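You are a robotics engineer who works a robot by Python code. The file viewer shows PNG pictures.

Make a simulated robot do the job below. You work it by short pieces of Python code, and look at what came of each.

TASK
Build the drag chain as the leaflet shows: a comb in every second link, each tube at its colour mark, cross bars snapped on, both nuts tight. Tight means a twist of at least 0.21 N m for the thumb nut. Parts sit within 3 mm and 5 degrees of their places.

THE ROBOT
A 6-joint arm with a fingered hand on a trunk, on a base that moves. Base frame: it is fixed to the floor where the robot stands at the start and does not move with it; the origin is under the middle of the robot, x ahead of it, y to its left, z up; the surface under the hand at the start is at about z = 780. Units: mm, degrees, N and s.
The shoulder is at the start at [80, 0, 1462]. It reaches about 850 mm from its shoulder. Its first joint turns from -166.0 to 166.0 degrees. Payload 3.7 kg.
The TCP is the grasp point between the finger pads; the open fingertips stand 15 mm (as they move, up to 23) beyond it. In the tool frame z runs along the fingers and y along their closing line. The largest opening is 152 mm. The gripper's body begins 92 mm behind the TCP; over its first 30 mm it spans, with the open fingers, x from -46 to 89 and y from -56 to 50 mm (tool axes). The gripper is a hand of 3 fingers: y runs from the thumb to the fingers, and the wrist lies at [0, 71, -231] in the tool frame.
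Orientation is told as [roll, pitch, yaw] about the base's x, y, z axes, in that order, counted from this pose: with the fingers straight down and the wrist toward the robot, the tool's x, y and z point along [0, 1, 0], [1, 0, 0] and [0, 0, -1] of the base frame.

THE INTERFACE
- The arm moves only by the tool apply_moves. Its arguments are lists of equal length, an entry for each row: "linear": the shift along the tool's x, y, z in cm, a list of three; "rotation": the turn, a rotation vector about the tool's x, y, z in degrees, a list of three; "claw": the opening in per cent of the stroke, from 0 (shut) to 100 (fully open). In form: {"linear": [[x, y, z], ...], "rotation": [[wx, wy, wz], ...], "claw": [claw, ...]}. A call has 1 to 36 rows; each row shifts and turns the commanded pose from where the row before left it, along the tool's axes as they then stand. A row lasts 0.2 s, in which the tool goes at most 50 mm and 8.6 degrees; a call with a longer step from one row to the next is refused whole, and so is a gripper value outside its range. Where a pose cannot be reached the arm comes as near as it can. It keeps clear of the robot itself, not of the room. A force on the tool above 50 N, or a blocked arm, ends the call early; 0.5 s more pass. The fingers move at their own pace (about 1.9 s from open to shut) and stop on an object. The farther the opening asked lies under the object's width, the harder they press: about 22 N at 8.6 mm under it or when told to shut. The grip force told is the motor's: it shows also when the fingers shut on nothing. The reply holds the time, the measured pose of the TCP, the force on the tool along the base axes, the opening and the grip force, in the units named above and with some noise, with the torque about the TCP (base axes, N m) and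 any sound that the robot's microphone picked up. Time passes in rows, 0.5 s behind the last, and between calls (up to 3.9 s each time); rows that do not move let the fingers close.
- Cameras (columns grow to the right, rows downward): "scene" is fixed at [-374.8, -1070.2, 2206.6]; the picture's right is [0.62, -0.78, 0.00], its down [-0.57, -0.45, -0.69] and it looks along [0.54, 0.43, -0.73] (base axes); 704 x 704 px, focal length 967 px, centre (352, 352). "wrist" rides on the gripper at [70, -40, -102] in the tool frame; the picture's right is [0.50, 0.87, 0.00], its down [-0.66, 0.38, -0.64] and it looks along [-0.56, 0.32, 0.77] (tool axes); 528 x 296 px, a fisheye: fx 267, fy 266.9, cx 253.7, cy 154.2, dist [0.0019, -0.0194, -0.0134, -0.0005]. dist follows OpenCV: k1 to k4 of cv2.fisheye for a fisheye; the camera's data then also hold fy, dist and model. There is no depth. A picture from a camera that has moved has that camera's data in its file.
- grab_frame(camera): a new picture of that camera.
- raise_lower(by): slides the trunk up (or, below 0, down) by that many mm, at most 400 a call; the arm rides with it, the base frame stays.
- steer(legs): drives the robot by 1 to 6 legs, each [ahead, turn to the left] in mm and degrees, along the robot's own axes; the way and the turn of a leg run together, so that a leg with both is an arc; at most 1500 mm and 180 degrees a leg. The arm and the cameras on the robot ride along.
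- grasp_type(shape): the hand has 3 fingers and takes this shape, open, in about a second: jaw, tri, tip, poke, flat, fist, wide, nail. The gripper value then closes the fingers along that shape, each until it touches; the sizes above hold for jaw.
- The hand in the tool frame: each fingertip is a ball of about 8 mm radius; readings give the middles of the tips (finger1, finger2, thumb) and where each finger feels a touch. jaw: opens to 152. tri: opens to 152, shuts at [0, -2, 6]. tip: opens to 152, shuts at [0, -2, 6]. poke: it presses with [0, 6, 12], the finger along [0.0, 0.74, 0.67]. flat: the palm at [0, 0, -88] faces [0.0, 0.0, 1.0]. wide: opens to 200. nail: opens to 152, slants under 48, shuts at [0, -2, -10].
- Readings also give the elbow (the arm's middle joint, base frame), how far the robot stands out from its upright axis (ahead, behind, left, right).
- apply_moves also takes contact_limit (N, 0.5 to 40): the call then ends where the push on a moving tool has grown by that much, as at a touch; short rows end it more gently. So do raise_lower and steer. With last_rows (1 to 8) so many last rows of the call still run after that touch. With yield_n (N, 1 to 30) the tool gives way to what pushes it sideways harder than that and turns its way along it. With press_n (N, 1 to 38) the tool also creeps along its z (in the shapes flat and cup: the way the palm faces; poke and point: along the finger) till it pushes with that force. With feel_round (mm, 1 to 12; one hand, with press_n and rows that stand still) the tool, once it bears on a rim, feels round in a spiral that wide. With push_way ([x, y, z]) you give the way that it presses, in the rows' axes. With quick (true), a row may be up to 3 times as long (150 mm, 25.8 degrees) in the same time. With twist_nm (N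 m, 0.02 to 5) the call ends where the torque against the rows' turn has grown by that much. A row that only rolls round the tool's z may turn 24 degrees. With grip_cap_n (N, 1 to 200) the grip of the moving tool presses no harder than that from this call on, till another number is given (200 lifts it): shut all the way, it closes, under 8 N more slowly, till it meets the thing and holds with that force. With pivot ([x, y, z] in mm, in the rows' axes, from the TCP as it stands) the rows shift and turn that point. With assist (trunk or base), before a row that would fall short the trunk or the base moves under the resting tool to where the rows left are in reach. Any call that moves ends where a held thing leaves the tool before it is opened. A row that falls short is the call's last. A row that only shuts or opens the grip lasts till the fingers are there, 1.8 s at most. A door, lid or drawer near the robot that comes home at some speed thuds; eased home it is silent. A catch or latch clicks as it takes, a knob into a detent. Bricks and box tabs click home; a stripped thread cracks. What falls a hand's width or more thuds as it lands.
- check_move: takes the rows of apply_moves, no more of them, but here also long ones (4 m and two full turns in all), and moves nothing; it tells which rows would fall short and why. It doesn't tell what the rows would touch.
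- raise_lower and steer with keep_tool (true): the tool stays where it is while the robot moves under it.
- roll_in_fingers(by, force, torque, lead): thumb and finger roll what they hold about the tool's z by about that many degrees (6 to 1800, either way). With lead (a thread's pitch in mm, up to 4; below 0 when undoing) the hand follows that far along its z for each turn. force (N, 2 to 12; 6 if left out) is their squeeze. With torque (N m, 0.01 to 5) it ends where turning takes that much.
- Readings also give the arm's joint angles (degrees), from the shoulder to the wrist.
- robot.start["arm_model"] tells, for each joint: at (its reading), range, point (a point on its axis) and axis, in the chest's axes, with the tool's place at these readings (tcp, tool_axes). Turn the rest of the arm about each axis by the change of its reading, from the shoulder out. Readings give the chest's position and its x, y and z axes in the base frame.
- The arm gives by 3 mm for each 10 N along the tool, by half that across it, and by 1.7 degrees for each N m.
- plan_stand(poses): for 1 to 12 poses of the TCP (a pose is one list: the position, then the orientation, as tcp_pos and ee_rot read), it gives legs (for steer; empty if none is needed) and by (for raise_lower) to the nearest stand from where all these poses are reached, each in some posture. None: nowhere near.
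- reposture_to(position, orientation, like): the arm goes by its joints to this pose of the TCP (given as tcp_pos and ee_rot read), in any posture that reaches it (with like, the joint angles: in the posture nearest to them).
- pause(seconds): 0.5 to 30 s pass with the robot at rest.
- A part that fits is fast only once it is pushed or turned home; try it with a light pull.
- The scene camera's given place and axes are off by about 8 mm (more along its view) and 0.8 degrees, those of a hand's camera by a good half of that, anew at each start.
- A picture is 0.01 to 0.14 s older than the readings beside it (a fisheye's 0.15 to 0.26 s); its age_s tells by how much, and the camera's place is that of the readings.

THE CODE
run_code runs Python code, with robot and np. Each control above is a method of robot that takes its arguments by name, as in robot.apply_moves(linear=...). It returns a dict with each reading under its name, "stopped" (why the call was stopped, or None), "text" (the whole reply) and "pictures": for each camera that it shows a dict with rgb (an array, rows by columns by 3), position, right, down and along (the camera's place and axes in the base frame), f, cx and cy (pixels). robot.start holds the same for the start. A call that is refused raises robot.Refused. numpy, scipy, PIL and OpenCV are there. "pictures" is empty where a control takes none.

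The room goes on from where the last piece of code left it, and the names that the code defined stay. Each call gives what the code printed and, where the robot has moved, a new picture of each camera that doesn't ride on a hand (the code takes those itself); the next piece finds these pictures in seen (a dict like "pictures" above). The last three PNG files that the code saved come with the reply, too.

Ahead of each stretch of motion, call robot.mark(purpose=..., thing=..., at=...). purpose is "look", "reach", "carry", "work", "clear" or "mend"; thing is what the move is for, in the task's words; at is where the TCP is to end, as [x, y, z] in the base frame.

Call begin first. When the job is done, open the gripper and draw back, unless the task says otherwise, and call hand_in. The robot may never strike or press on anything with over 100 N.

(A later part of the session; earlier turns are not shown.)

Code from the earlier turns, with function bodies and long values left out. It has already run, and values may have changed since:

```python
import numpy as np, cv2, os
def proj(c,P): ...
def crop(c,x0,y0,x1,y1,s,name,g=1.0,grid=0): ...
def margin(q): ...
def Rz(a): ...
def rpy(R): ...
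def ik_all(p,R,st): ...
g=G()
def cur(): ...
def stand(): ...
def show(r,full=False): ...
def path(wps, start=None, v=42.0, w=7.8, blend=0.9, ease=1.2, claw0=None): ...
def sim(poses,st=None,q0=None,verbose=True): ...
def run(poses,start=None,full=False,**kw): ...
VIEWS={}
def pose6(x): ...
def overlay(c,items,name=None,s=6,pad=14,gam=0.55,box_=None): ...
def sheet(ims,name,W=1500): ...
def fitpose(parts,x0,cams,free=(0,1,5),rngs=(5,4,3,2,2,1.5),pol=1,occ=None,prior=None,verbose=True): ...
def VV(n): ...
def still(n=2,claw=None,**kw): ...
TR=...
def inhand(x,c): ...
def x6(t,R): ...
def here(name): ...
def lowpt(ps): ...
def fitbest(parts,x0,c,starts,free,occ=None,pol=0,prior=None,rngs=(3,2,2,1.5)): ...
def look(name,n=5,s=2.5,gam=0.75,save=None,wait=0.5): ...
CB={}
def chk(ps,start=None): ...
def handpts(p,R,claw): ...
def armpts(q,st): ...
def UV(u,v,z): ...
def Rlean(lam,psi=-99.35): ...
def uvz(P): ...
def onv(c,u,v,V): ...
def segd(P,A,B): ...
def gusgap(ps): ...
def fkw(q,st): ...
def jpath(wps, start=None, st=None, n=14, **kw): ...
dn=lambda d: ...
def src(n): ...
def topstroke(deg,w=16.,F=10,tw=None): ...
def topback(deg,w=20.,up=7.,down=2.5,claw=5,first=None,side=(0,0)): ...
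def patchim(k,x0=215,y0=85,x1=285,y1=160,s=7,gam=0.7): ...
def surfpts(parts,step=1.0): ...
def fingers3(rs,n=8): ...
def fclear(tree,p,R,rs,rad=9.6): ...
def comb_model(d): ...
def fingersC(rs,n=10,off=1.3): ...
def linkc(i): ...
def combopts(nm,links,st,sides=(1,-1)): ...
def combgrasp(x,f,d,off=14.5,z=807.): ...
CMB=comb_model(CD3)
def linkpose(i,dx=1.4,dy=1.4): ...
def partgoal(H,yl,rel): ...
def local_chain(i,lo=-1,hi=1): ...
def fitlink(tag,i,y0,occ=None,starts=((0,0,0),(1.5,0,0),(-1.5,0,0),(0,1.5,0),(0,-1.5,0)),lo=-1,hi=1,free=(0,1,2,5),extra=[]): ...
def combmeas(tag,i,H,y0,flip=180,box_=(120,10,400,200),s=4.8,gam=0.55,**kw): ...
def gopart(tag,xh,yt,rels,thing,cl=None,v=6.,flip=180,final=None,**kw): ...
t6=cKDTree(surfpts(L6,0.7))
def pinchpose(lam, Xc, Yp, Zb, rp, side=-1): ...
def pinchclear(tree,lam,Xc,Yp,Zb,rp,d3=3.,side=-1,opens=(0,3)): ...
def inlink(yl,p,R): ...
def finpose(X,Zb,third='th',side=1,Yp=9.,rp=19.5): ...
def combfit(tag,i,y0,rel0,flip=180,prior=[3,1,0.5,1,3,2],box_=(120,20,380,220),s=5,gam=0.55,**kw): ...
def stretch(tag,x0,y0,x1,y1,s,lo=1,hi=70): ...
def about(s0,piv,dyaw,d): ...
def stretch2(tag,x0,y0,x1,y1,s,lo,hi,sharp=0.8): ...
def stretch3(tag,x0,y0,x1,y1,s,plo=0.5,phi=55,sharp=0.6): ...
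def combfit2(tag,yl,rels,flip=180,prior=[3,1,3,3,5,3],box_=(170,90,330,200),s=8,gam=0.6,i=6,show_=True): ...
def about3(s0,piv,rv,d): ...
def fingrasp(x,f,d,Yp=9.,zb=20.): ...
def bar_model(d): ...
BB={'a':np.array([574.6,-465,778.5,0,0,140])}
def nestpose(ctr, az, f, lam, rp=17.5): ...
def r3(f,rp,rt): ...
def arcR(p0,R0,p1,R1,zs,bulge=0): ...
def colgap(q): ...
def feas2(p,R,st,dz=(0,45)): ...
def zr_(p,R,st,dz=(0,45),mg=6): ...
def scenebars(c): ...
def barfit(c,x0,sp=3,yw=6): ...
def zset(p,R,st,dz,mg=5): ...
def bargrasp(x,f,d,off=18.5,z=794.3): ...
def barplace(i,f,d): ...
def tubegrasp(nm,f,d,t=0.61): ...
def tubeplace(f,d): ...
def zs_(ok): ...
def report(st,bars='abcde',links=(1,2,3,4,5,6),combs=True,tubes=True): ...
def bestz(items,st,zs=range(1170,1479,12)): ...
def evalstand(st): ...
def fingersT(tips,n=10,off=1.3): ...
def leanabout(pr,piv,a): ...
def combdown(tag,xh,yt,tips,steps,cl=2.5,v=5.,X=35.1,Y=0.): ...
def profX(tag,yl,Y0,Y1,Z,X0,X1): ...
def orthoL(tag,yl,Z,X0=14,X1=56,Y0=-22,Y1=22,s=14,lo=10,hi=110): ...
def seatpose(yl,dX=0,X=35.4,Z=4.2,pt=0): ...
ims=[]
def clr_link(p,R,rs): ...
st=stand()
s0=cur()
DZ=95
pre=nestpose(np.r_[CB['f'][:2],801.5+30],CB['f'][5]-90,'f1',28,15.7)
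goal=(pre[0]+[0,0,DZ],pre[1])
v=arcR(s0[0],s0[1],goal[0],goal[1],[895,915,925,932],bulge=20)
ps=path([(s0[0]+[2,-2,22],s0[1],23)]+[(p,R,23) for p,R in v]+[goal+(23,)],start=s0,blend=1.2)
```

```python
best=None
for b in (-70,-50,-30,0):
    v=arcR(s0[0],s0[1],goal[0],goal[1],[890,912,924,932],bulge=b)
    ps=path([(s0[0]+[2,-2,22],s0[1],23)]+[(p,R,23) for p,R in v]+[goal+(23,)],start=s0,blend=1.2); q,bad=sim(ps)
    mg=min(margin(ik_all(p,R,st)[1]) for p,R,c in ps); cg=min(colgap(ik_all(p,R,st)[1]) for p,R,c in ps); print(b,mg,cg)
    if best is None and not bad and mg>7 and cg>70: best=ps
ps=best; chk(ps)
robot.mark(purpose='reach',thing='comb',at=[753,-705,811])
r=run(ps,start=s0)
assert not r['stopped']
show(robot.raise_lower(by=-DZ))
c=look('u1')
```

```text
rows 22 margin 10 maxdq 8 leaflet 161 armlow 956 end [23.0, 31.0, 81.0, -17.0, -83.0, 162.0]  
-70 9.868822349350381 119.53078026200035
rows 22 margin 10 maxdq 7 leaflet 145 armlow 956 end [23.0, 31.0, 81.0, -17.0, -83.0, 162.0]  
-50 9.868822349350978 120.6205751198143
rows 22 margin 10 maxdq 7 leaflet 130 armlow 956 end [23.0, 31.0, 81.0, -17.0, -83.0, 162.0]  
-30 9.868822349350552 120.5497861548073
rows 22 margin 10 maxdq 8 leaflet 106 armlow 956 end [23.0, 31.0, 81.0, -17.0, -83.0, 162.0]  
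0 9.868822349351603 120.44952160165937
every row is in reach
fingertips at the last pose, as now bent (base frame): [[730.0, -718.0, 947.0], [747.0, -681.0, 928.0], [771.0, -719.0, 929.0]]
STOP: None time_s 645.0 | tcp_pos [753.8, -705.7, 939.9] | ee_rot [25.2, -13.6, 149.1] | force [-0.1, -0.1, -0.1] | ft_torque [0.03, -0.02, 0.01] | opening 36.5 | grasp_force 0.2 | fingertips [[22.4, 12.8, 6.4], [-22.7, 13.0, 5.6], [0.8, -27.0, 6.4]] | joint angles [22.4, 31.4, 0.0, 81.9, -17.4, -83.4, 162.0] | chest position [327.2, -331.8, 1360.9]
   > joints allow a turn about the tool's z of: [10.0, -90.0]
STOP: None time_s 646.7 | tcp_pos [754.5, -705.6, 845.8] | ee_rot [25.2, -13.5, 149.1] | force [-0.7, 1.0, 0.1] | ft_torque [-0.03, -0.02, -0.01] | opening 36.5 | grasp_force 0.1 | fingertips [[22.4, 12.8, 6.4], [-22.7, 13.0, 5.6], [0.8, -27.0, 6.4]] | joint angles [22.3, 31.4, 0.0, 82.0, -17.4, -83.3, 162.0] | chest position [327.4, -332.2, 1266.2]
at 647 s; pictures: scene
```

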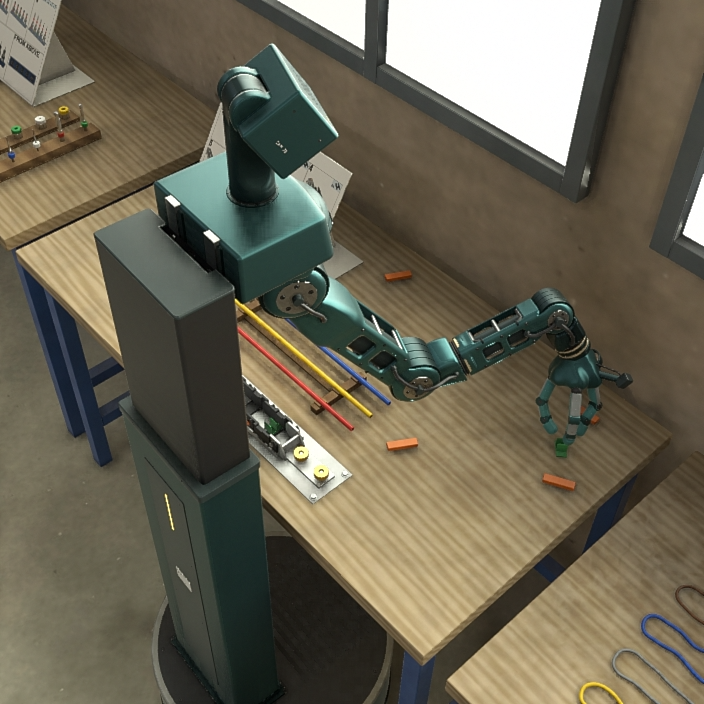

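```python
c=VV('u1'); crop(c,0,0,528,296,2.6,'b.png',g=0.75)
xf=fitbest(CMB,CB['f'],c,[[dx,dy,0,0,0,dw] for dx in (-3,0,3) for dy in (-3,0,3) for dw in (-4,4)],(0,1,5),rngs=(4,3,2,1.5)); print(xf.round(2))
xf3=fitpose(CMB,xf,[c],free=(0,1,2,5),rngs=(2,1.5),pol=0)
overlay(c,[(CMB,pose6(xf))],'a.png',s=10,gam=0.7)
for nm in 'bc': print(nm,proj(c,BB[nm][:3]).round())
```

```text
score 0.281 [0.05, 1.8, 0.0, 0.0, 0.0, 3.36]
  score 0.280 [0.04, 1.79, 0.0, 0.0, 0.0, 3.39]
  score 0.278 [0.03, 1.78, 0.0, 0.0, 0.0, 3.45]
  score 0.277 [0.05, 1.78, 0.0, 0.0, 0.0, 3.57]
[ 758.7 -701.2  778.5    0.     0.   -54.4]
fit [758.6, -701.06, 778.15, 0.0, 0.0, -54.57] n 91 med 0.43 in 0.73
b [295.  60.]
c [ 68. 154.]
at 647 s; pictures: b.png, a.png
```

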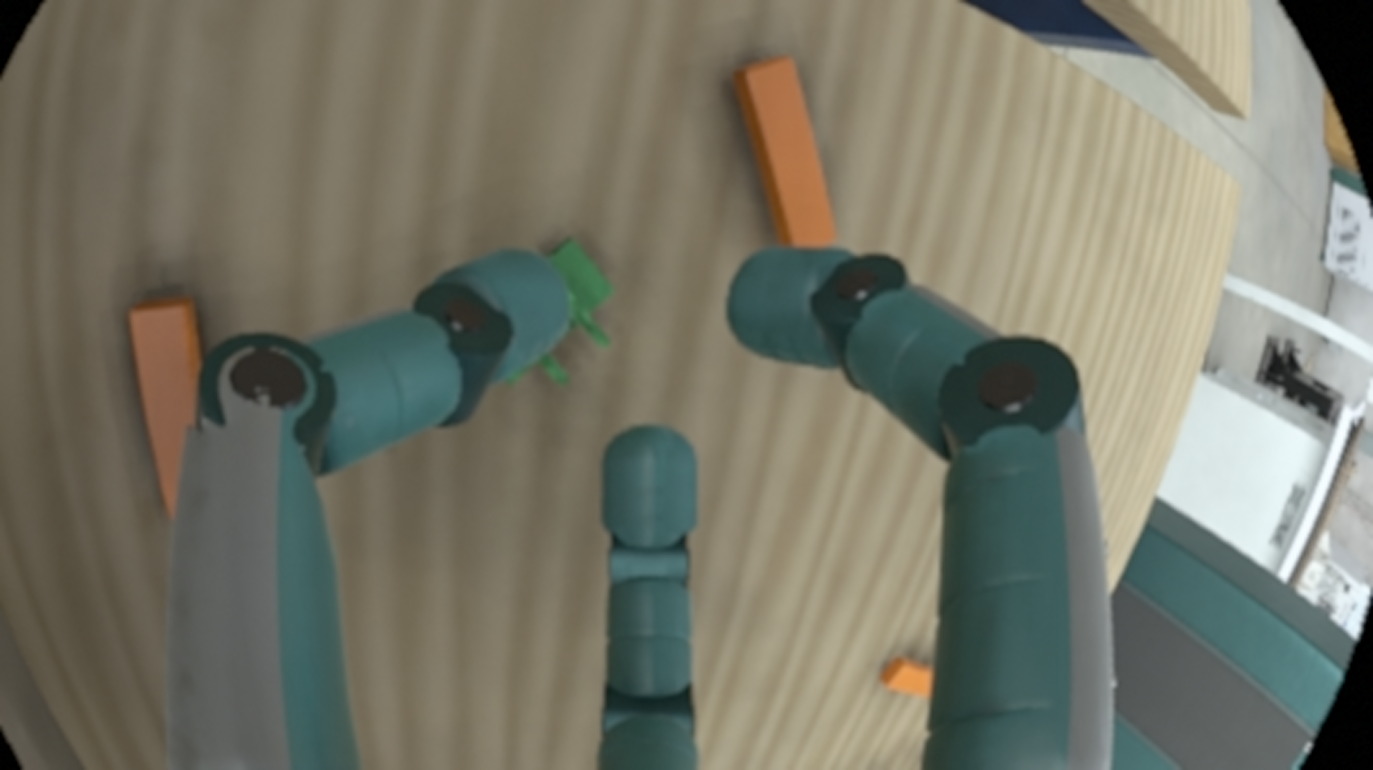

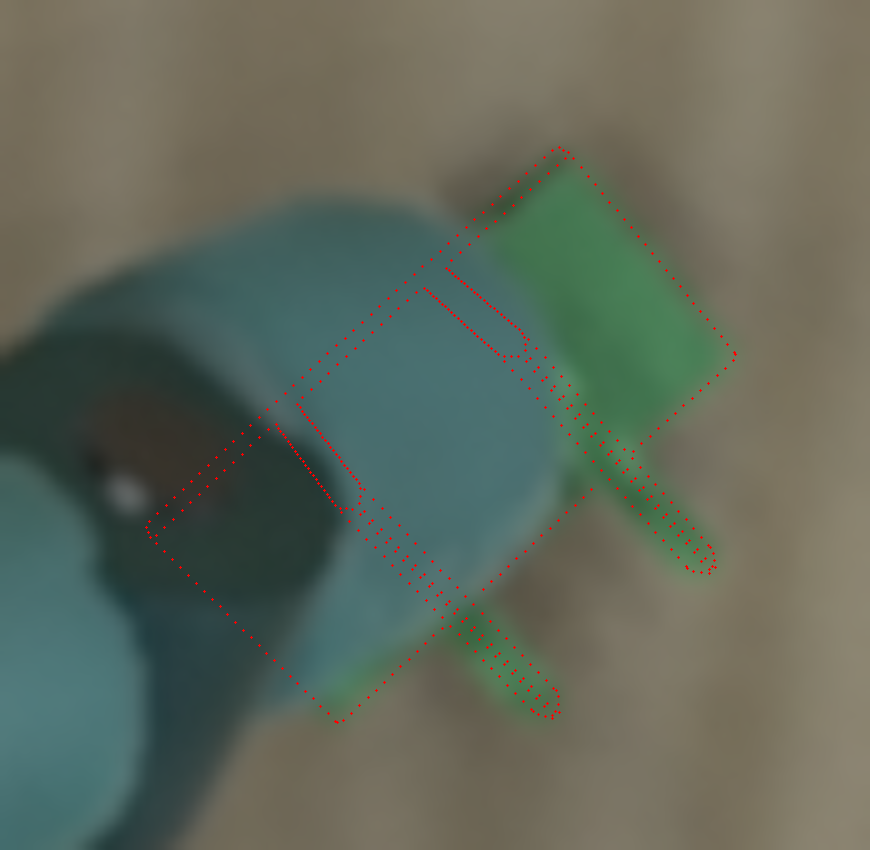

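```python
for nm in 'bc':
    BB[nm]=barfit(VV('u1'),BB[nm])
s0=here('u1'); pg=nestpose(np.r_[xf[:2],801.3],xf[5]-90,'f1',28,16.2)
ps=path([(pg[0]+[0,0,14],pg[1],20),pg+(20,)],start=s0,v=12,w=3,blend=0.6); q,bad=sim(ps); assert not bad
robot.mark(purpose='reach',thing='comb',at=pg[0].round(1).tolist())
r=run(ps,start=s0); print(pg[0].round(1))
show(still(1,claw=9,grip_cap_n=4))
c=look('u2'); sheet([patchim('u2',190,80,310,180,6,0.6),patchim('t6',190,80,310,180,6,0.6)],'a.png'); print(np.hypot(*c['tips'][:,:2].T).round(1),g.last['grasp_force']); print(g.last['text'][-400:])
```

```text
0.57 [ 682.2 -738.6  108.4]
  0.60 [ 861.2 -692.    83.2]
rows 5 margin 10 maxdq 2 leaflet 408 armlow 924 end [23.0, 29.0, 78.0, -15.0, -77.0, 160.0]  
STOP: None time_s 648.5 | tcp_pos [753.9, -702.6, 809.5] | ee_rot [24.6, -13.9, 152.4] | force [0.4, 0.8, -0.9] | ft_torque [0.02, 0.0, -0.01] | opening 31.7 | grasp_force 0.0 | fingertips [[20.2, 10.8, 5.6], [-19.6, 12.7, 5.9], [-0.1, -23.3, 6.2]] | joint angles [22.6, 29.1, 0.0, 78.3, -15.5, -77.1, 160.8] | chest position [327.6, -332.3, 1266.2]
   > joints allow a turn about the tool's z of: [10.0, -100.0]
[ 754.7 -704.   810.7]
STOP: None time_s 649.5 | tcp_pos [753.7, -702.5, 809.7] | ee_rot [24.6, -13.9, 152.4] | force [-0.1, 1.0, 0.6] | ft_torque [0.01, -0.03, -0.01] | opening 18.0 | grasp_force 4.0 | fingertips [[9.5, 5.4, 4.0], [-13.3, 8.6, 4.7], [-0.6, -15.7, 4.8]] | joint angles [22.6, 29.1, 0.0, 78.4, -15.5, -77.2, 160.8] | chest position [327.5, -332.3, 1266.2]
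   > mean force: [-0.01, -0.3, 0.0]
   > touch: [-, [-13.3, 4.3, 3.8], [-3.2, -11.5, 3.7]]
   > joints allow a turn about the tool's z of: [10.0, -100.0]
[ 9.8 15.1 14.4] 3.5
 5.6]]
touch: [-, [-13.1, 5.7, 3.5], [-3.2, -12.0, 2.7]]
joint angles: [22.6, 29.1, 0.0, 78.4, -15.5, -77.2, 160.8]
elbow: [565.2, -461.5, 987.2]
trunk travel left (down, up): [-626.0, 214.0]
robot x, y, heading: [327.7, -331.6, -12.1]
stands out: [582.0, 268.0, 304.0, 331.0]
chest position: [327.5, -332.3, 1266.2]
chest axes: [[0.9778, -0.2093, 0.0], [0.2093, 0.9778, 0.0001], [0.0, -0.0001, 1.0]]
at 650 s; pictures: scene, a.png
```

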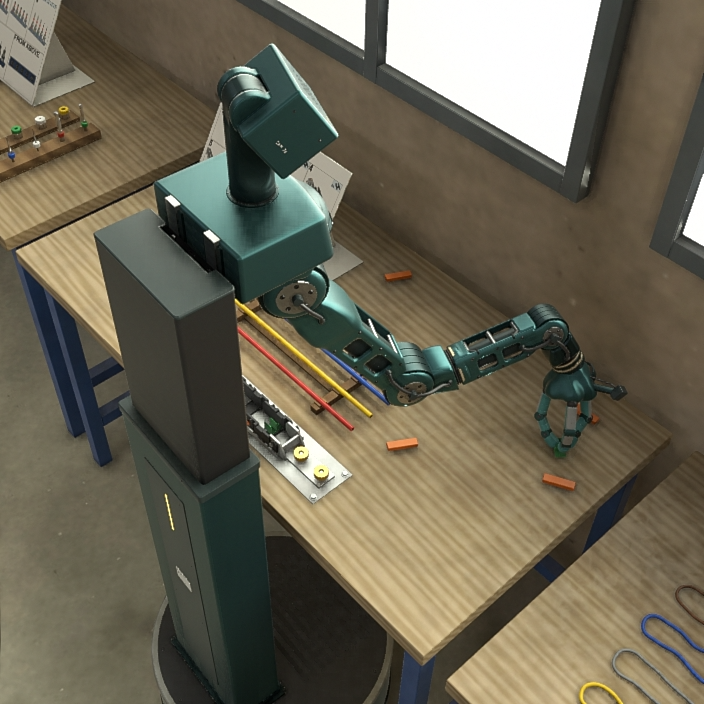

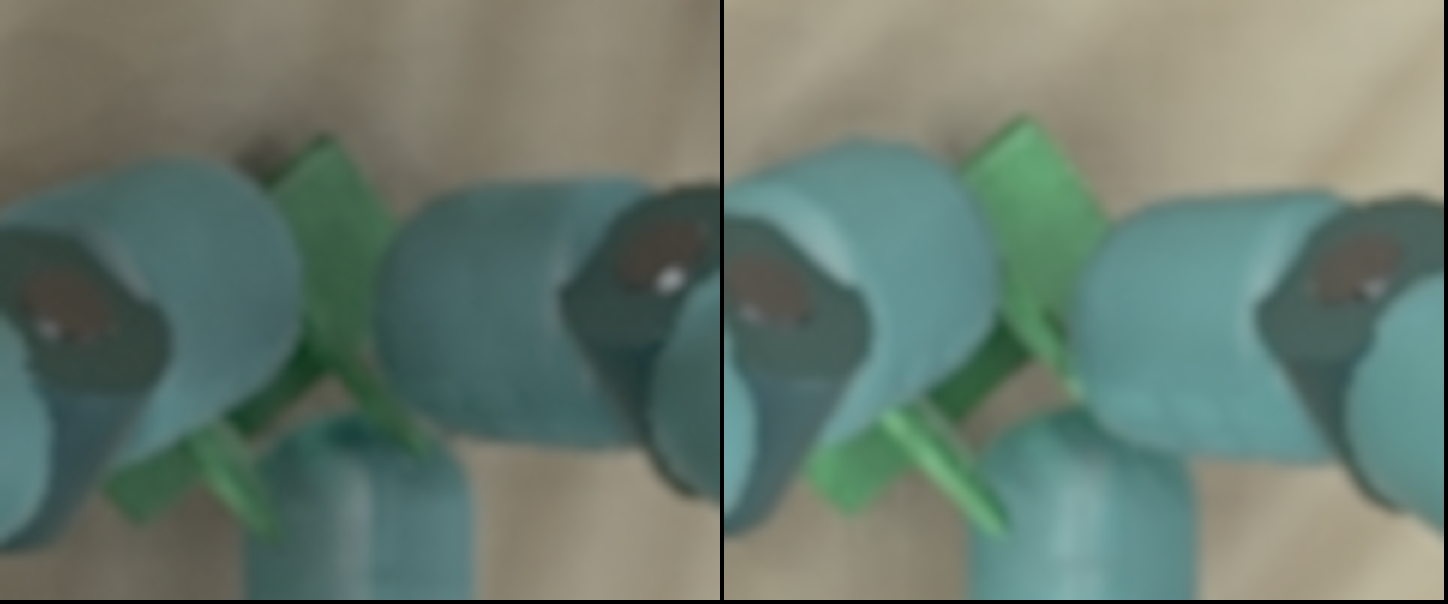

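```python
c=VV('u2'); xh=fitpose(CMB,xf,[c],free=range(6),rngs=(3,2,1.5,1.5),pol=0,prior=[1.5,1.5,0.7,2,2,2]); overlay(c,[(CMB,pose6(xh))],'a.png',s=8,gam=0.6)
st=stand(); s0=here('u2'); y2=linkpose(2,0.5,0.3)+[0,0,-0.7,0,0,0]
pl=inlink(y2,*nestpose([35.3,0,60],90,'f1',27.5,15.5)); print(pl[0].round(1),np.round(rpy(pl[1]),1))
best=None
for b in (-90,-70,-50,-30,0):
    a0=(s0[0]+[0,0,24],s0[1]); a1=(pl[0]+[0,0,14],pl[1])
    v=arcR(a0[0],a0[1],a1[0],a1[1],[858,868,872,872,872],bulge=b)
    ps=path([a0]+v+[a1,pl],start=s0,blend=1.0,v=38); q,bad=sim(ps)
    mg=min(margin(ik_all(p,R,st)[1]) for p,R,c in ps); cg=min(colgap(ik_all(p,R,st)[1]) for p,R,c in ps); print(b,round(mg,1),round(cg),round(lowpt(ps[3:-3])))
    if best is None and not bad and mg>7 and cg>70: best=ps
ps=best; print([p.round().tolist() for p,R,c in ps])
```

```text
fit [757.5, -699.69, 778.47, 0.02, -0.12, -55.1] n 79 med 0.45 in 0.71
[494.4  17.8 851. ] [ 24.3 -13.3 -72.3]
rows 25 margin 12 maxdq 6 leaflet 93 armlow 870 end [-101.0, 10.0, 119.0, -9.0, -95.0, 147.0]  
-90 12.0 110 829
rows 25 margin 12 maxdq 6 leaflet 76 armlow 873 end [-101.0, 10.0, 119.0, -9.0, -95.0, 147.0]  
-70 12.0 110 829
rows 26 margin 12 maxdq 6 leaflet 60 armlow 874 end [-101.0, 10.0, 119.0, -9.0, -95.0, 147.0]  
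-50 12.0 110 829
rows 26 margin 12 maxdq 6 leaflet 45 armlow 874 end [-101.0, 10.0, 119.0, -9.0, -95.0, 147.0]  
-30 12.0 110 830
rows 27 margin 12 maxdq 6 leaflet 19 armlow 874 end [-101.0, 10.0, 119.0, -9.0, -95.0, 147.0]  
0 12.0 110 830
[[756.0, -700.0, 820.0], [761.0, -678.0, 836.0], [770.0, -643.0, 842.0], [779.0, -608.0, 847.0], [788.0, -572.0, 852.0], [794.0, -537.0, 857.0], [795.0, -500.0, 860.0], [792.0, -464.0, 863.0], [788.0, -427.0, 865.0], [784.0, -391.0, 867.0], [775.0, -355.0, 869.0], [763.0, -320.0, 870.0], [751.0, -286.0, 871.0], [737.0, -252.0, 872.0], [720.0, -219.0, 872.0], [702.0, -187.0, 872.0], [683.0, -155.0, 872.0], [661.0, -126.0, 872.0], [637.0, -98.0, 872.0], [613.0, -70.0, 872.0], [586.0, -46.0, 871.0], [556.0, -24.0, 869.0], [525.0, -3.0, 867.0], [502.0, 12.0, 857.0], [494.0, 18.0, 851.0]]
at 650 s; pictures: a.png
```

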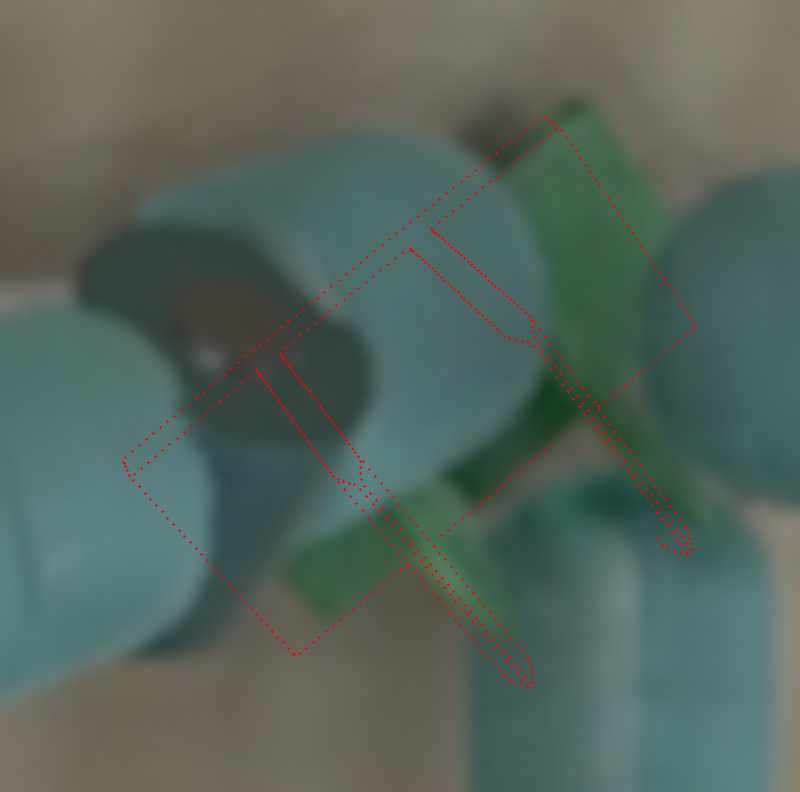

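```python
pl=inlink(y2,*nestpose([35.3,0,62],90,'f1',27.5,15.5))
a0=(s0[0]+[0,0,26],s0[1]); a1=(pl[0]+[0,0,14],pl[1])
v=arcR(a0[0],a0[1],a1[0],a1[1],[860,870,874,874,874],bulge=-100)
ps=path([a0]+v+[a1,pl],start=s0,blend=1.0,v=38); q,bad=sim(ps); assert not bad
robot.mark(purpose='carry',thing='comb',at=(pl[0]-[0,0,32]).round(1).tolist())
r=run(ps,start=s0)
c=look('u3'); crop(VV('u3'),0,0,528,296,2.6,'b.png',g=0.7); print(np.hypot(*c['tips'][:,:2].T).round(1),g.last['grasp_force'])
y,M=fitlink('u3',2,y2); ty,Qy=pose6(y); p,R=here('u3'); T=(p+VIEWS['u3']['tips']@R.T-ty)@Qy
print('link',y.round(1),'tcp',((p-ty)@Qy).round(1),'tips',T.round(1).tolist(),'mid',((T[1]+T[2])/2).round(1))
overlay(VV('u3'),[(M,(ty,Qy))],'a.png',s=4.8,box_=(120,10,400,200))
```

```text
rows 25 margin 11 maxdq 6 leaflet 102 armlow 869 end [-101.0, 10.0, 119.0, -9.0, -96.0, 147.0]  
STOP: None time_s 655.5 | tcp_pos [492.4, 19.8, 851.6] | ee_rot [24.5, -13.4, -72.1] | force [-0.6, -0.5, -1.0] | ft_torque [0.01, -0.02, -0.01] | opening 15.3 | grasp_force 3.7 | fingertips [[8.0, 4.5, 4.3], [-12.0, 6.6, 5.1], [0.6, -14.4, 5.6]] | joint angles [-101.9, 10.0, 0.0, 118.6, -9.2, -95.4, 147.0] | chest position [327.4, -332.1, 1266.2]
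   > touch: [-, [-11.7, 6.1, 5.2], [-2.8, -11.7, 3.0]]
   > joints allow a turn about the tool's z of: [20.0, -40.0]
[ 9.2 13.7 14.4] 3.9
  score 0.364 [-0.23, 0.31, -0.34, 0.0, 0.0, 0.14]
  score 0.364 [-0.23, 0.31, -0.32, 0.0, 0.0, 0.14]
  score 0.364 [-0.23, 0.31, -0.32, 0.0, 0.0, 0.15]
  score 0.364 [-0.23, 0.31, -0.32, 0.0, 0.0, 0.14]
link [495.9  53.6 781.5   0.    0.  -99.3] tcp [34.5  2.7 69.3] tips [[34.4, 12.8, 69.8], [46.2, -1.3, 61.5], [21.7, -0.6, 61.3]] mid [34.  -1.  61.4]
at 656 s; pictures: scene, b.png, a.png
```

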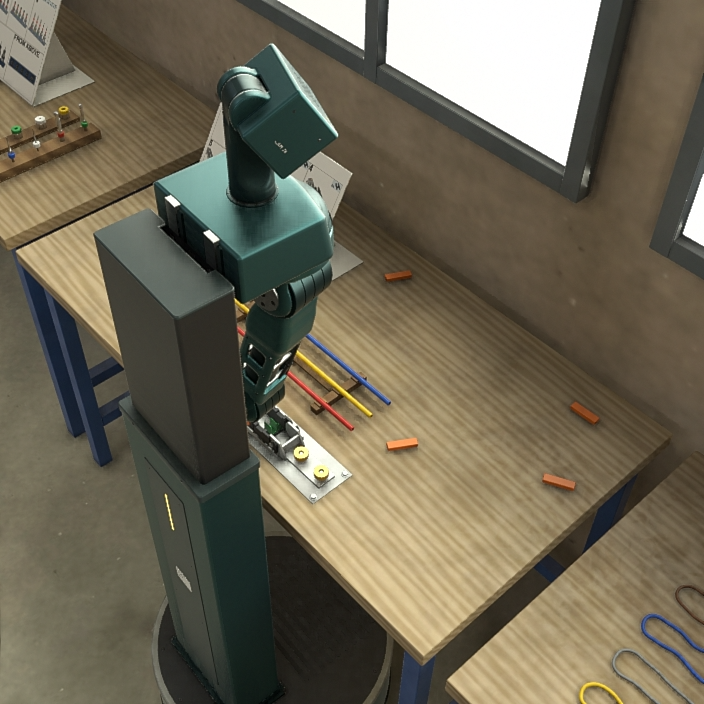

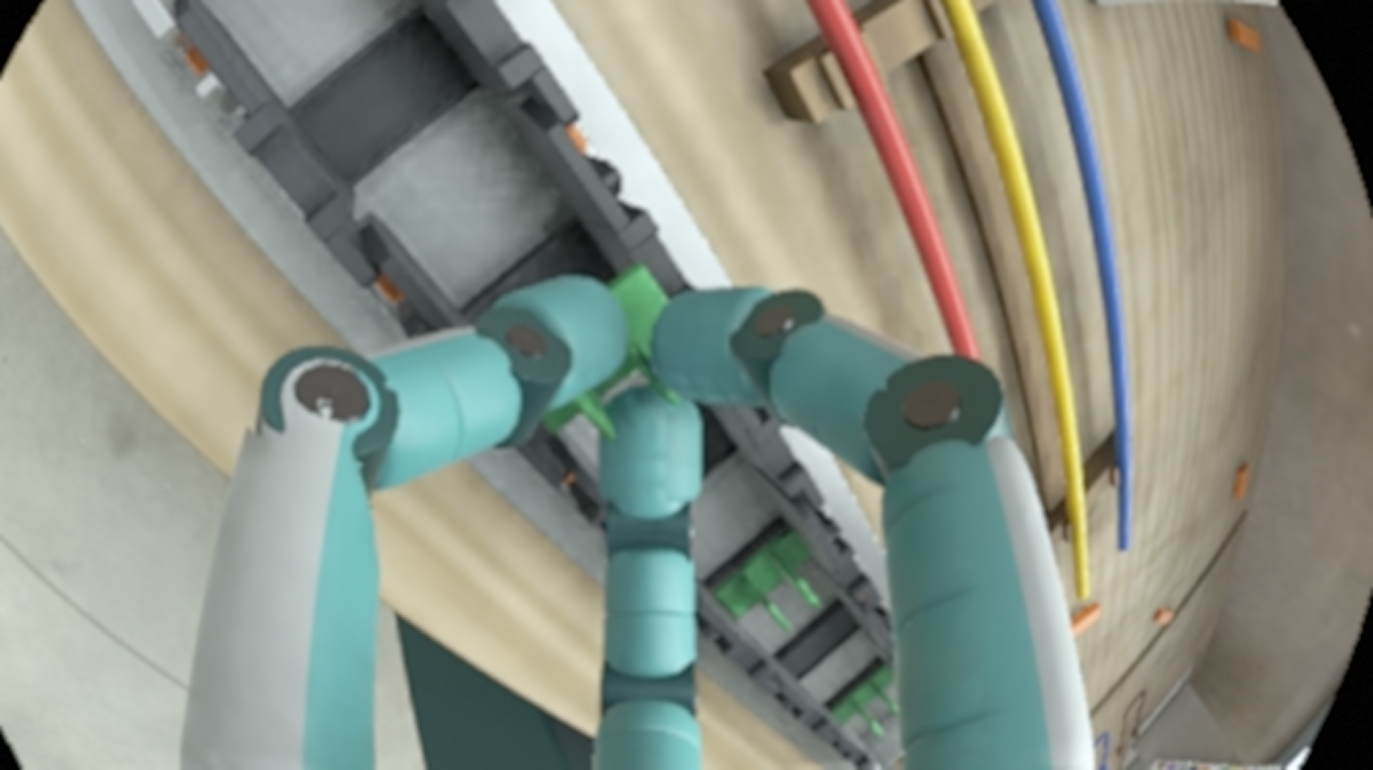

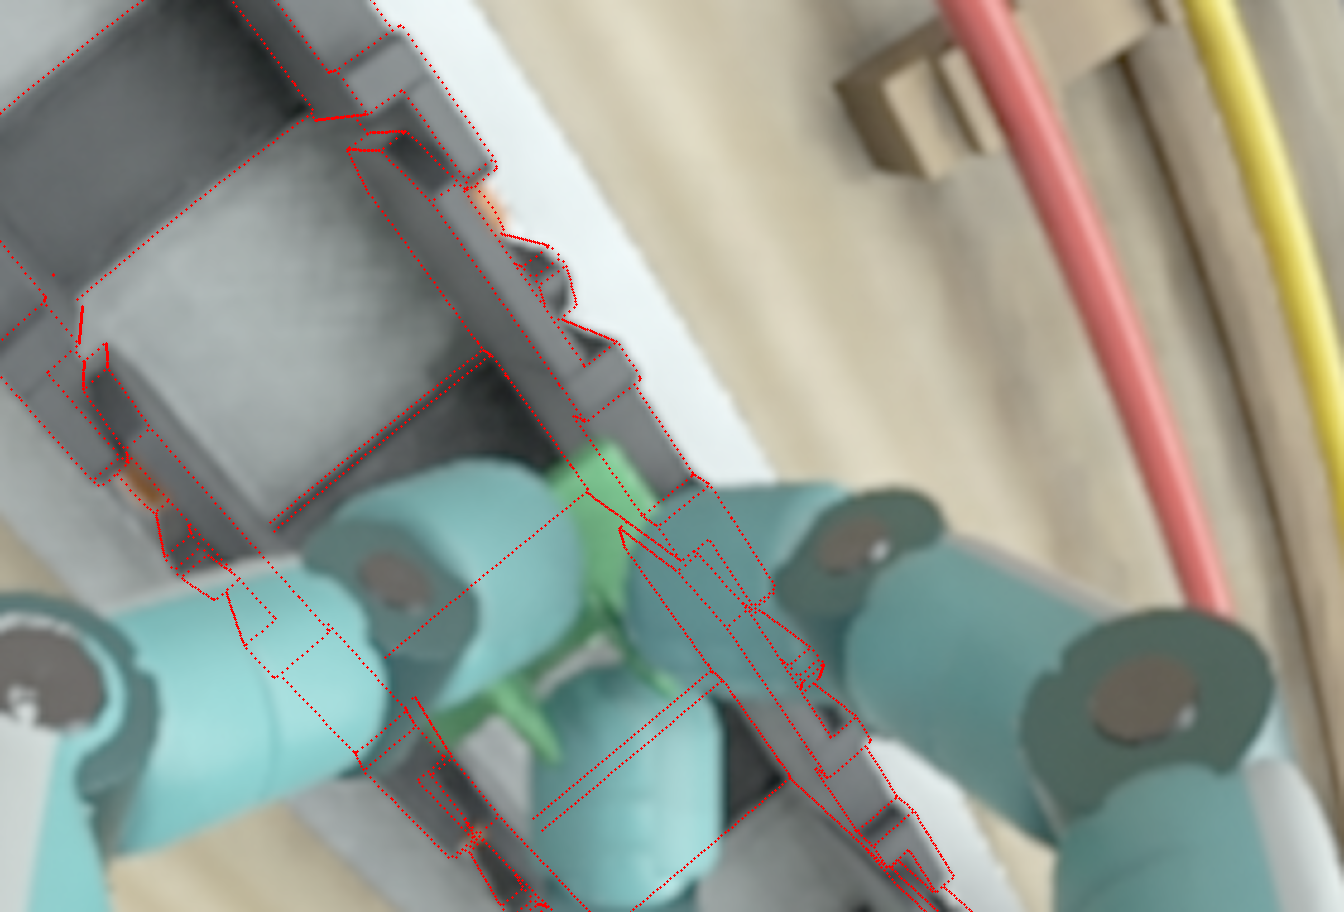

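```python
yl=y
x,im=combfit2('u3',yl,[(34+dx,-1+dy,Z,ro,0,0) for dx in (0,) for dy in (-1,0,1.5) for Z in (37.5,39) for ro in (-5,0,5)],i=2,prior=[1,2,2,4,3,2],box_=(190,85,300,185),s=7)
im2=patchim('u3',190,85,300,185,7,0.6); sheet([im,im2],'a.png')
sheet([patchim(k,190,85,300,185,4,0.6) for k in ('u2','u3','t8')],'b.png')
```

```text
0.413 [37.1  0.9 38.   2.6  2.   0.1]
 0.394 [36.9 -0.8 38.2 -0.2  0.6 -2.1]
 0.387 [33.4 -1.5 43.8  1.  -0.3 -0.5]
 0.372 [33.8  0.1 43.   5.5 -1.6  0.1]
at 656 s; pictures: a.png, b.png
```

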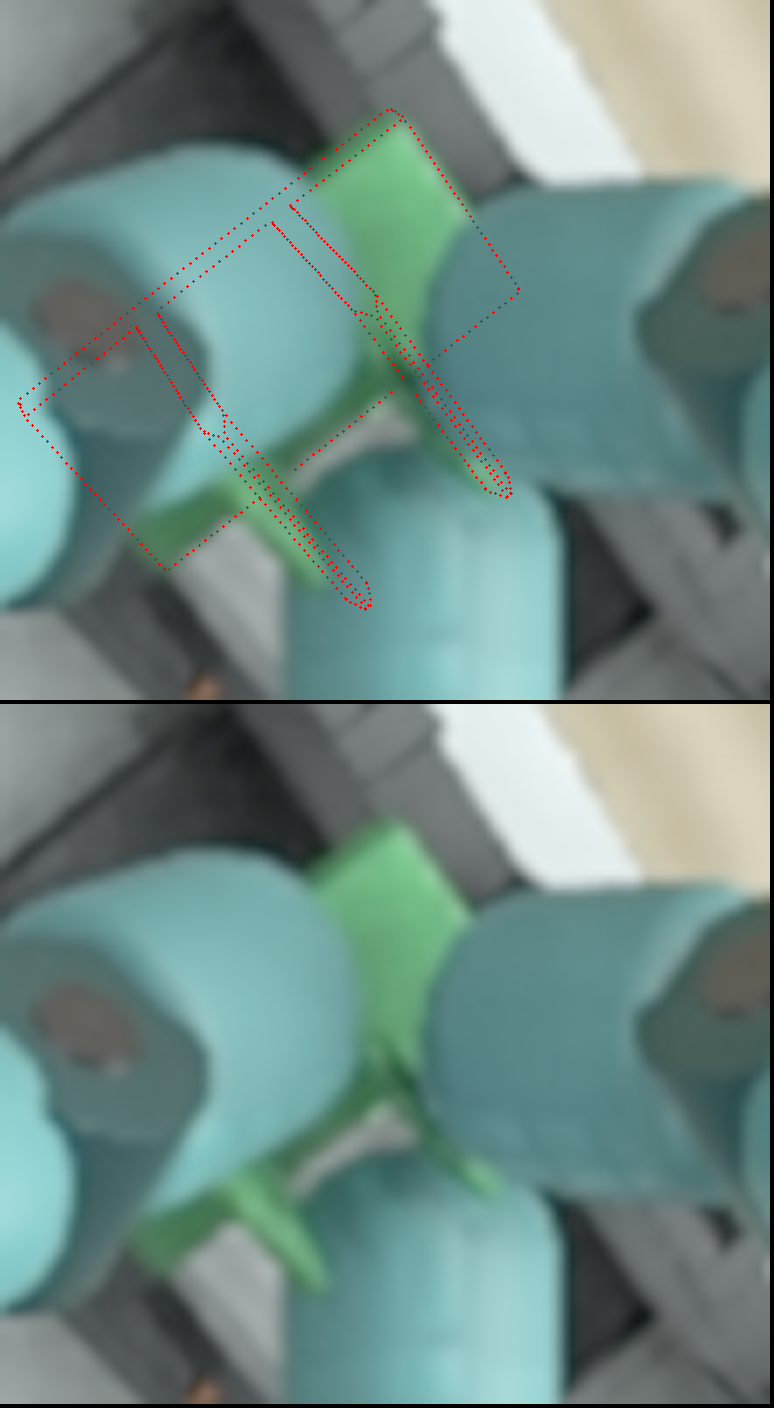

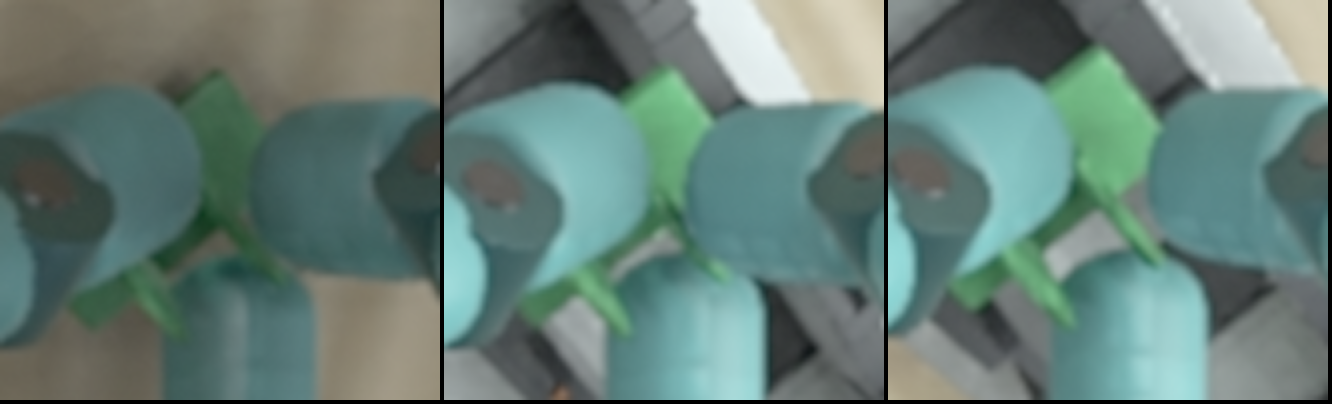

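```python
c=VV('u2'); G=[CMB[0]]
xa=fitbest(CMB,xf,c,[[dx,dy,0,0,0,dw] for dx in (-2,0,2) for dy in (-3,-1.5,0,1.5) for dw in (-3,0,3)],(0,1,5),rngs=(2,2,1.5)); print(xa.round(2))
xb=fitbest(G,xf,c,[[dx,dy,0,0,0,dw] for dx in (-2,0,2) for dy in (-3,-1.5,0,1.5) for dw in (-3,0,3)],(0,1,5),rngs=(2,2,1.5)); print(xb.round(2))
ims=[overlay(c,[(CMB,pose6(x_))],s=6.5,gam=0.6,box_=(190,85,300,185)) for x_ in (xa,xb)]
p,R=here('u2'); t,Q=pose6(xa); print('tips in comb',((p+VIEWS['u2']['tips']@R.T-t)@Q).round(1).tolist())
H=inhand(xa,VIEWS['u2']); p,R=here('u3'); ty,Qy=pose6(yl); print('comb in link',x6(Qy.T@(p+R@H[0]-ty),Qy.T@R@H[1]@Rz(180)).round(2))
ims.append(overlay(VV('u3'),[(CMB,(p+R@H[0],R@H[1]))],s=6.5,gam=0.6,box_=(190,85,300,185))); sheet(ims,'a.png')
```

```text
score 0.246 [-1.9, -3.01, 0.0, 0.0, 0.0, -1.16]
  score 0.246 [-1.9, -3.01, 0.0, 0.0, 0.0, -1.16]
  score 0.246 [-1.9, -3.01, 0.0, 0.0, 0.0, -1.16]
  score 0.246 [-1.91, -3.04, 0.0, 0.0, 0.0, -1.0]
[ 755.1 -701.4  778.5    0.     0.   -55.6]
  score 0.380 [-1.91, -3.09, 0.0, 0.0, 0.0, -1.06]
  score 0.380 [-1.92, -3.09, 0.0, 0.0, 0.0, -1.05]
  score 0.380 [-1.92, -3.09, 0.0, 0.0, 0.0, -1.04]
  score 0.380 [-1.92, -3.09, 0.0, 0.0, 0.0, -1.04]
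[ 755.  -701.4  778.5    0.     0.   -55.5]
tips in comb [[2.6, -12.6, 32.9], [-9.9, 1.9, 22.0], [15.5, 0.7, 22.6]]
comb in link [37.  -0.3 38.6 -0.4  0.4 -0.9]
at 656 s; pictures: a.png
```

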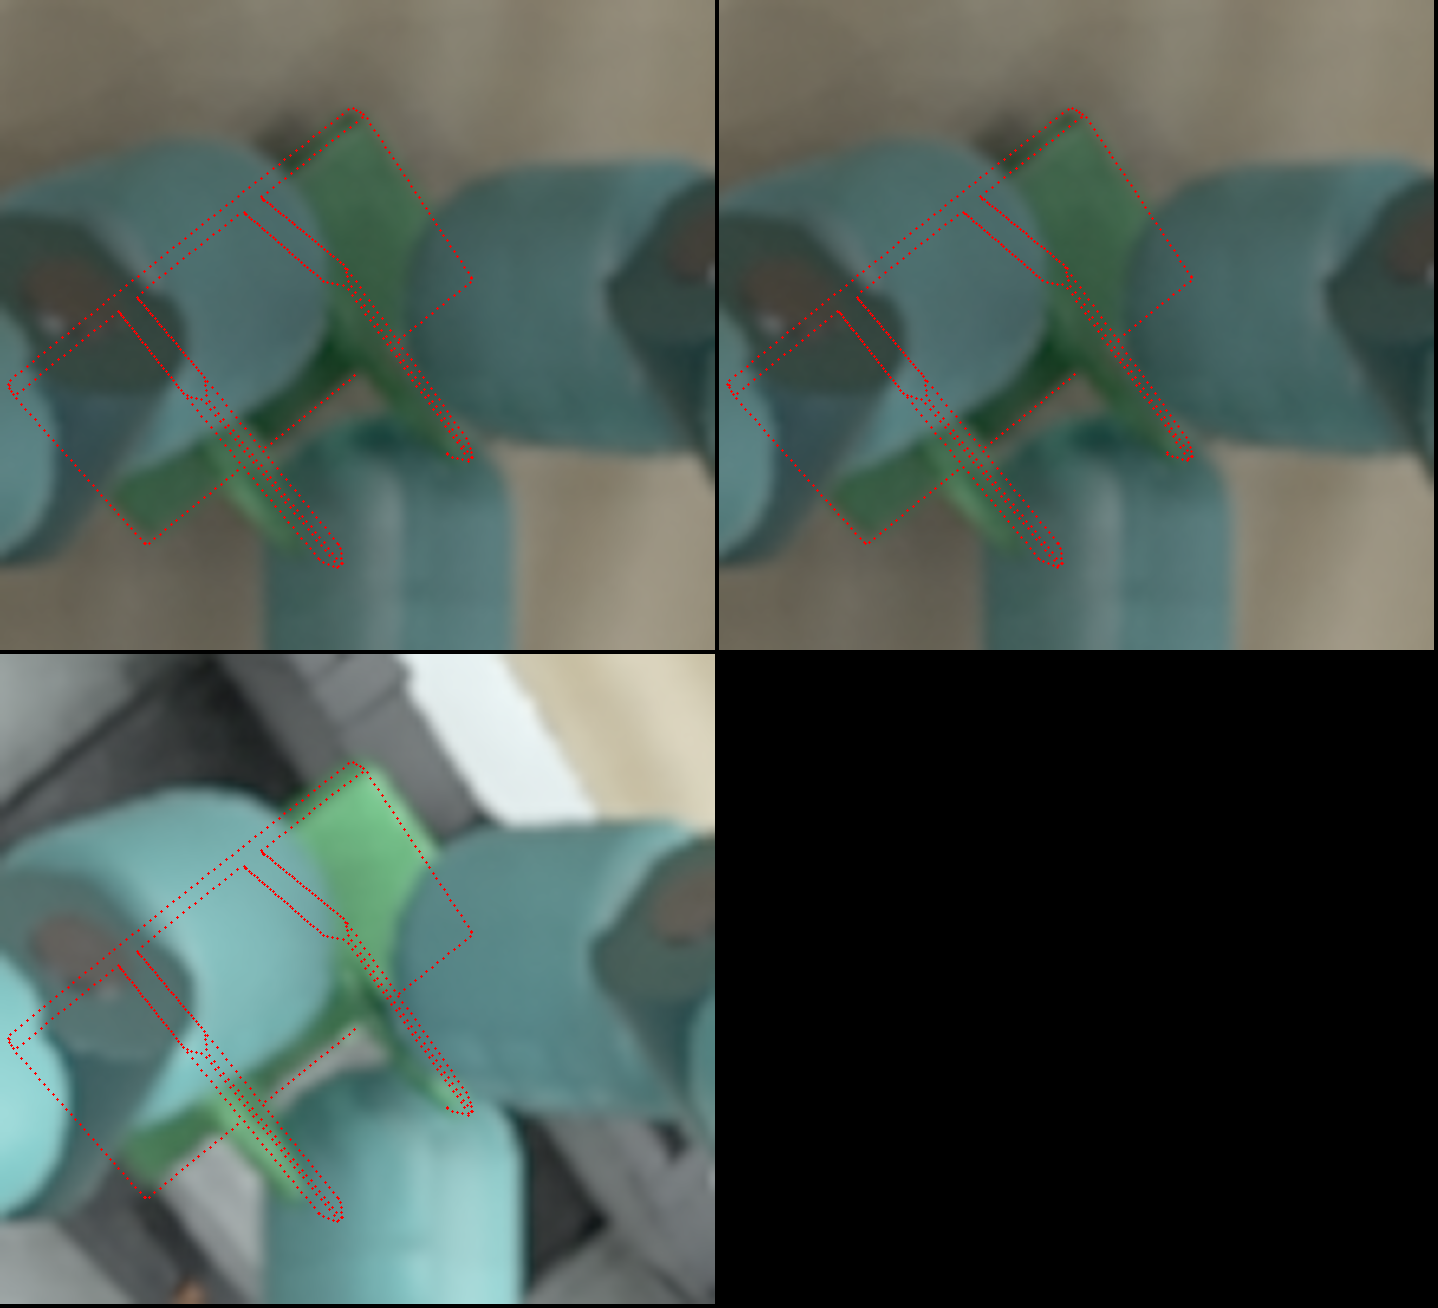

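```python
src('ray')
c=VV('u3'); I=c['rgb'][85:185,190:300].astype(float)
gr=(I[...,1]-I[...,2])/I[...,1]; te=(I[...,2]-I[...,0])/I[...,1]
def big(a,lo,hi,s=6.5): return np.repeat(np.clip((cv2.resize(a.astype(np.float32),None,fx=s,fy=s,interpolation=cv2.INTER_CUBIC)-lo)/(hi-lo)*255,0,255).astype(np.uint8)[...,None],3,-1)
sheet([big(gr,-0.05,0.4),big(te,0,0.4),big(I[...,1],40,200),big(I[...,2],40,200)],'a.png')
```

```text
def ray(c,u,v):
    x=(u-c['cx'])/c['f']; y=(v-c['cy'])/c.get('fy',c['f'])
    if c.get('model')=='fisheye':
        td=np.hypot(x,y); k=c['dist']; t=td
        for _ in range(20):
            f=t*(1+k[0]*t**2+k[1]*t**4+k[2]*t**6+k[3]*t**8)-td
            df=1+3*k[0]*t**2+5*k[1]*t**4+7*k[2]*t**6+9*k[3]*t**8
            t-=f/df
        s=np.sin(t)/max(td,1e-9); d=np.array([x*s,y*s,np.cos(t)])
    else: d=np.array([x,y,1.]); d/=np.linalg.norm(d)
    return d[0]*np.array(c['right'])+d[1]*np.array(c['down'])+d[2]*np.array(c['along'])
at 656 s; pictures: a.png
```

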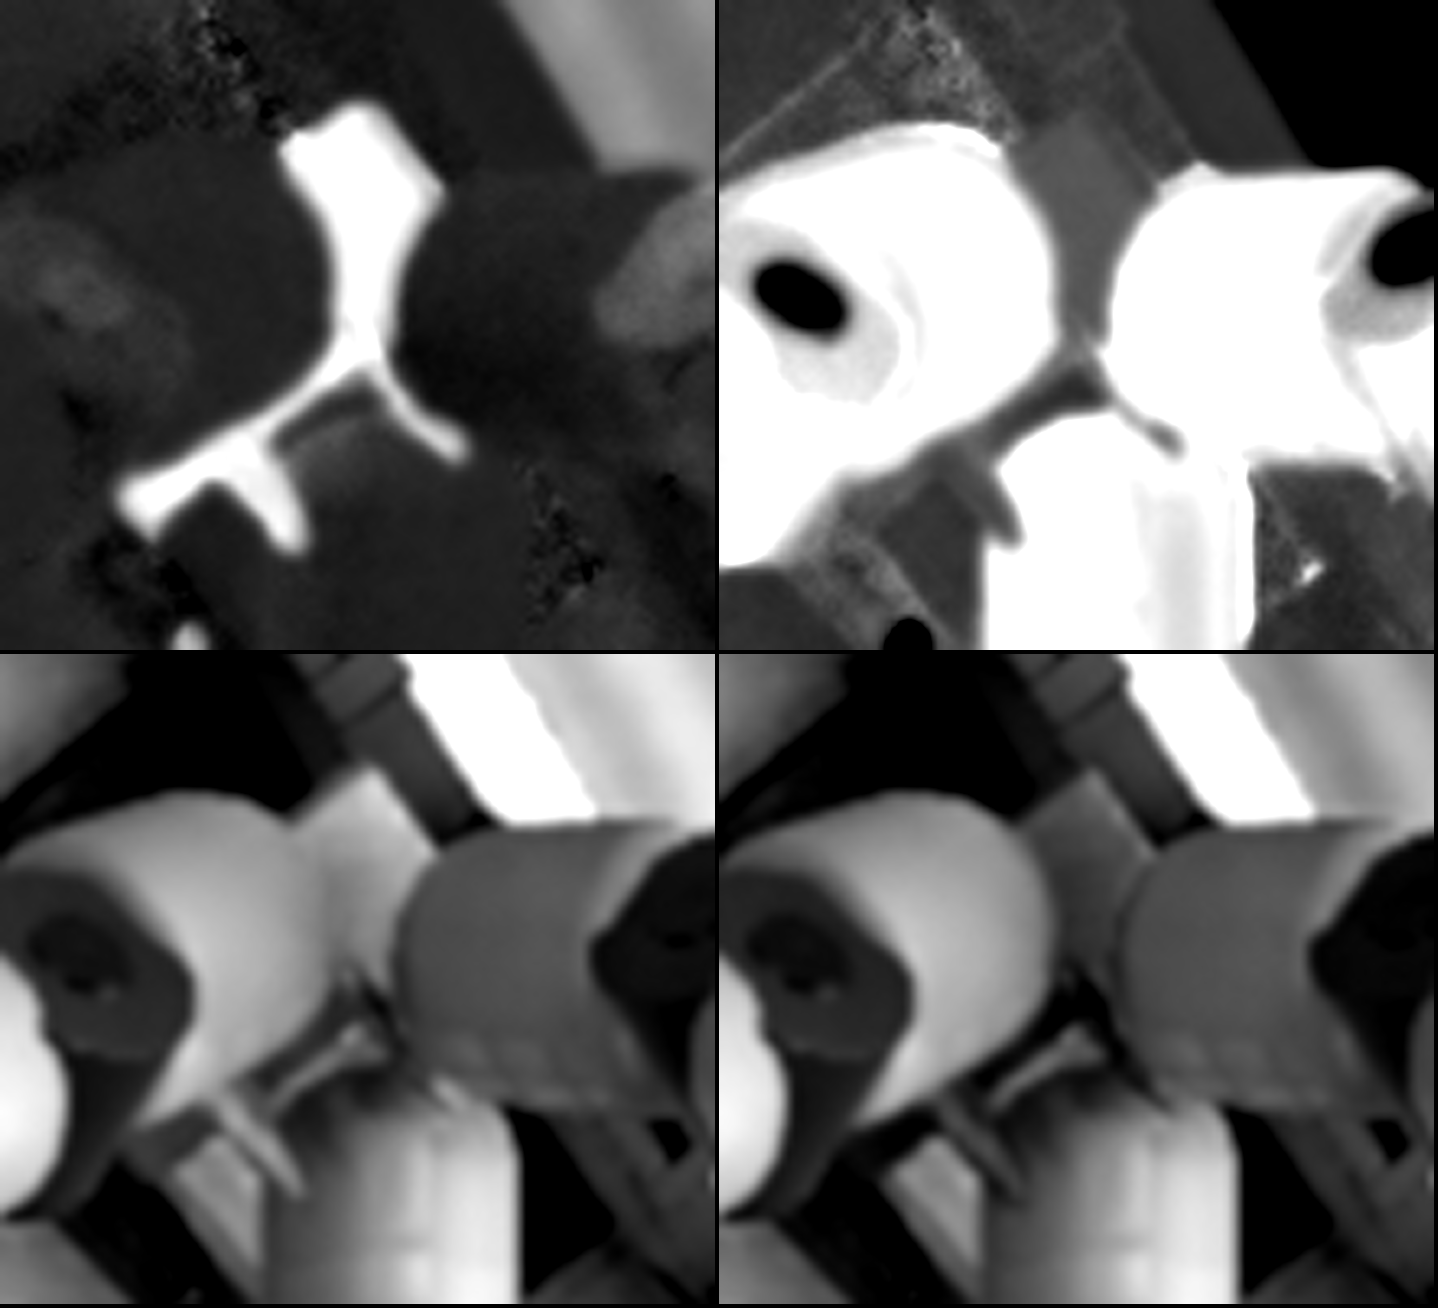

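```python
r=robot.grab_frame(camera='wrist'); print([k for k in r.keys()]); print(r['text'][:600])
p,R=here('u3'); ty,Qy=pose6(yl); pL=Qy.T@(p-ty); RL=Qy.T@R; tips=VIEWS['u3']['tips']; rs=np.hypot(*tips[:,:2].T); mid=pL+RL@((tips[1]+tips[2])/2); print(mid)
for da in (-3,-1.5,0,1.5,3):
    for Z in np.arange(36,20,-0.25):
        pp,RR=leanabout((pL+[-1.1,0,Z-mid[2]],RL),np.array([mid[0]-1.1,mid[1],Z]),da); cl=clr_link(pp,RR,rs)
        if cl.min()<0: break
    print(da,Z,cl.round(1))
```

```text
['stopped', 'text', 'taken', 'pictures']
taken
[34.  -1.  61.4]
-3 31.75 [-0.1  1.2  0.6]
-1.5 31.25 [-0.1  0.6 -0.1]
0 32.0 [ 0.7  0.6 -0. ]
1.5 32.5 [ 1.2  0.6 -0.1]
3 33.0 [ 1.7  0.5 -0.1]
at 656 s; pictures: none, as the robot has not moved
```

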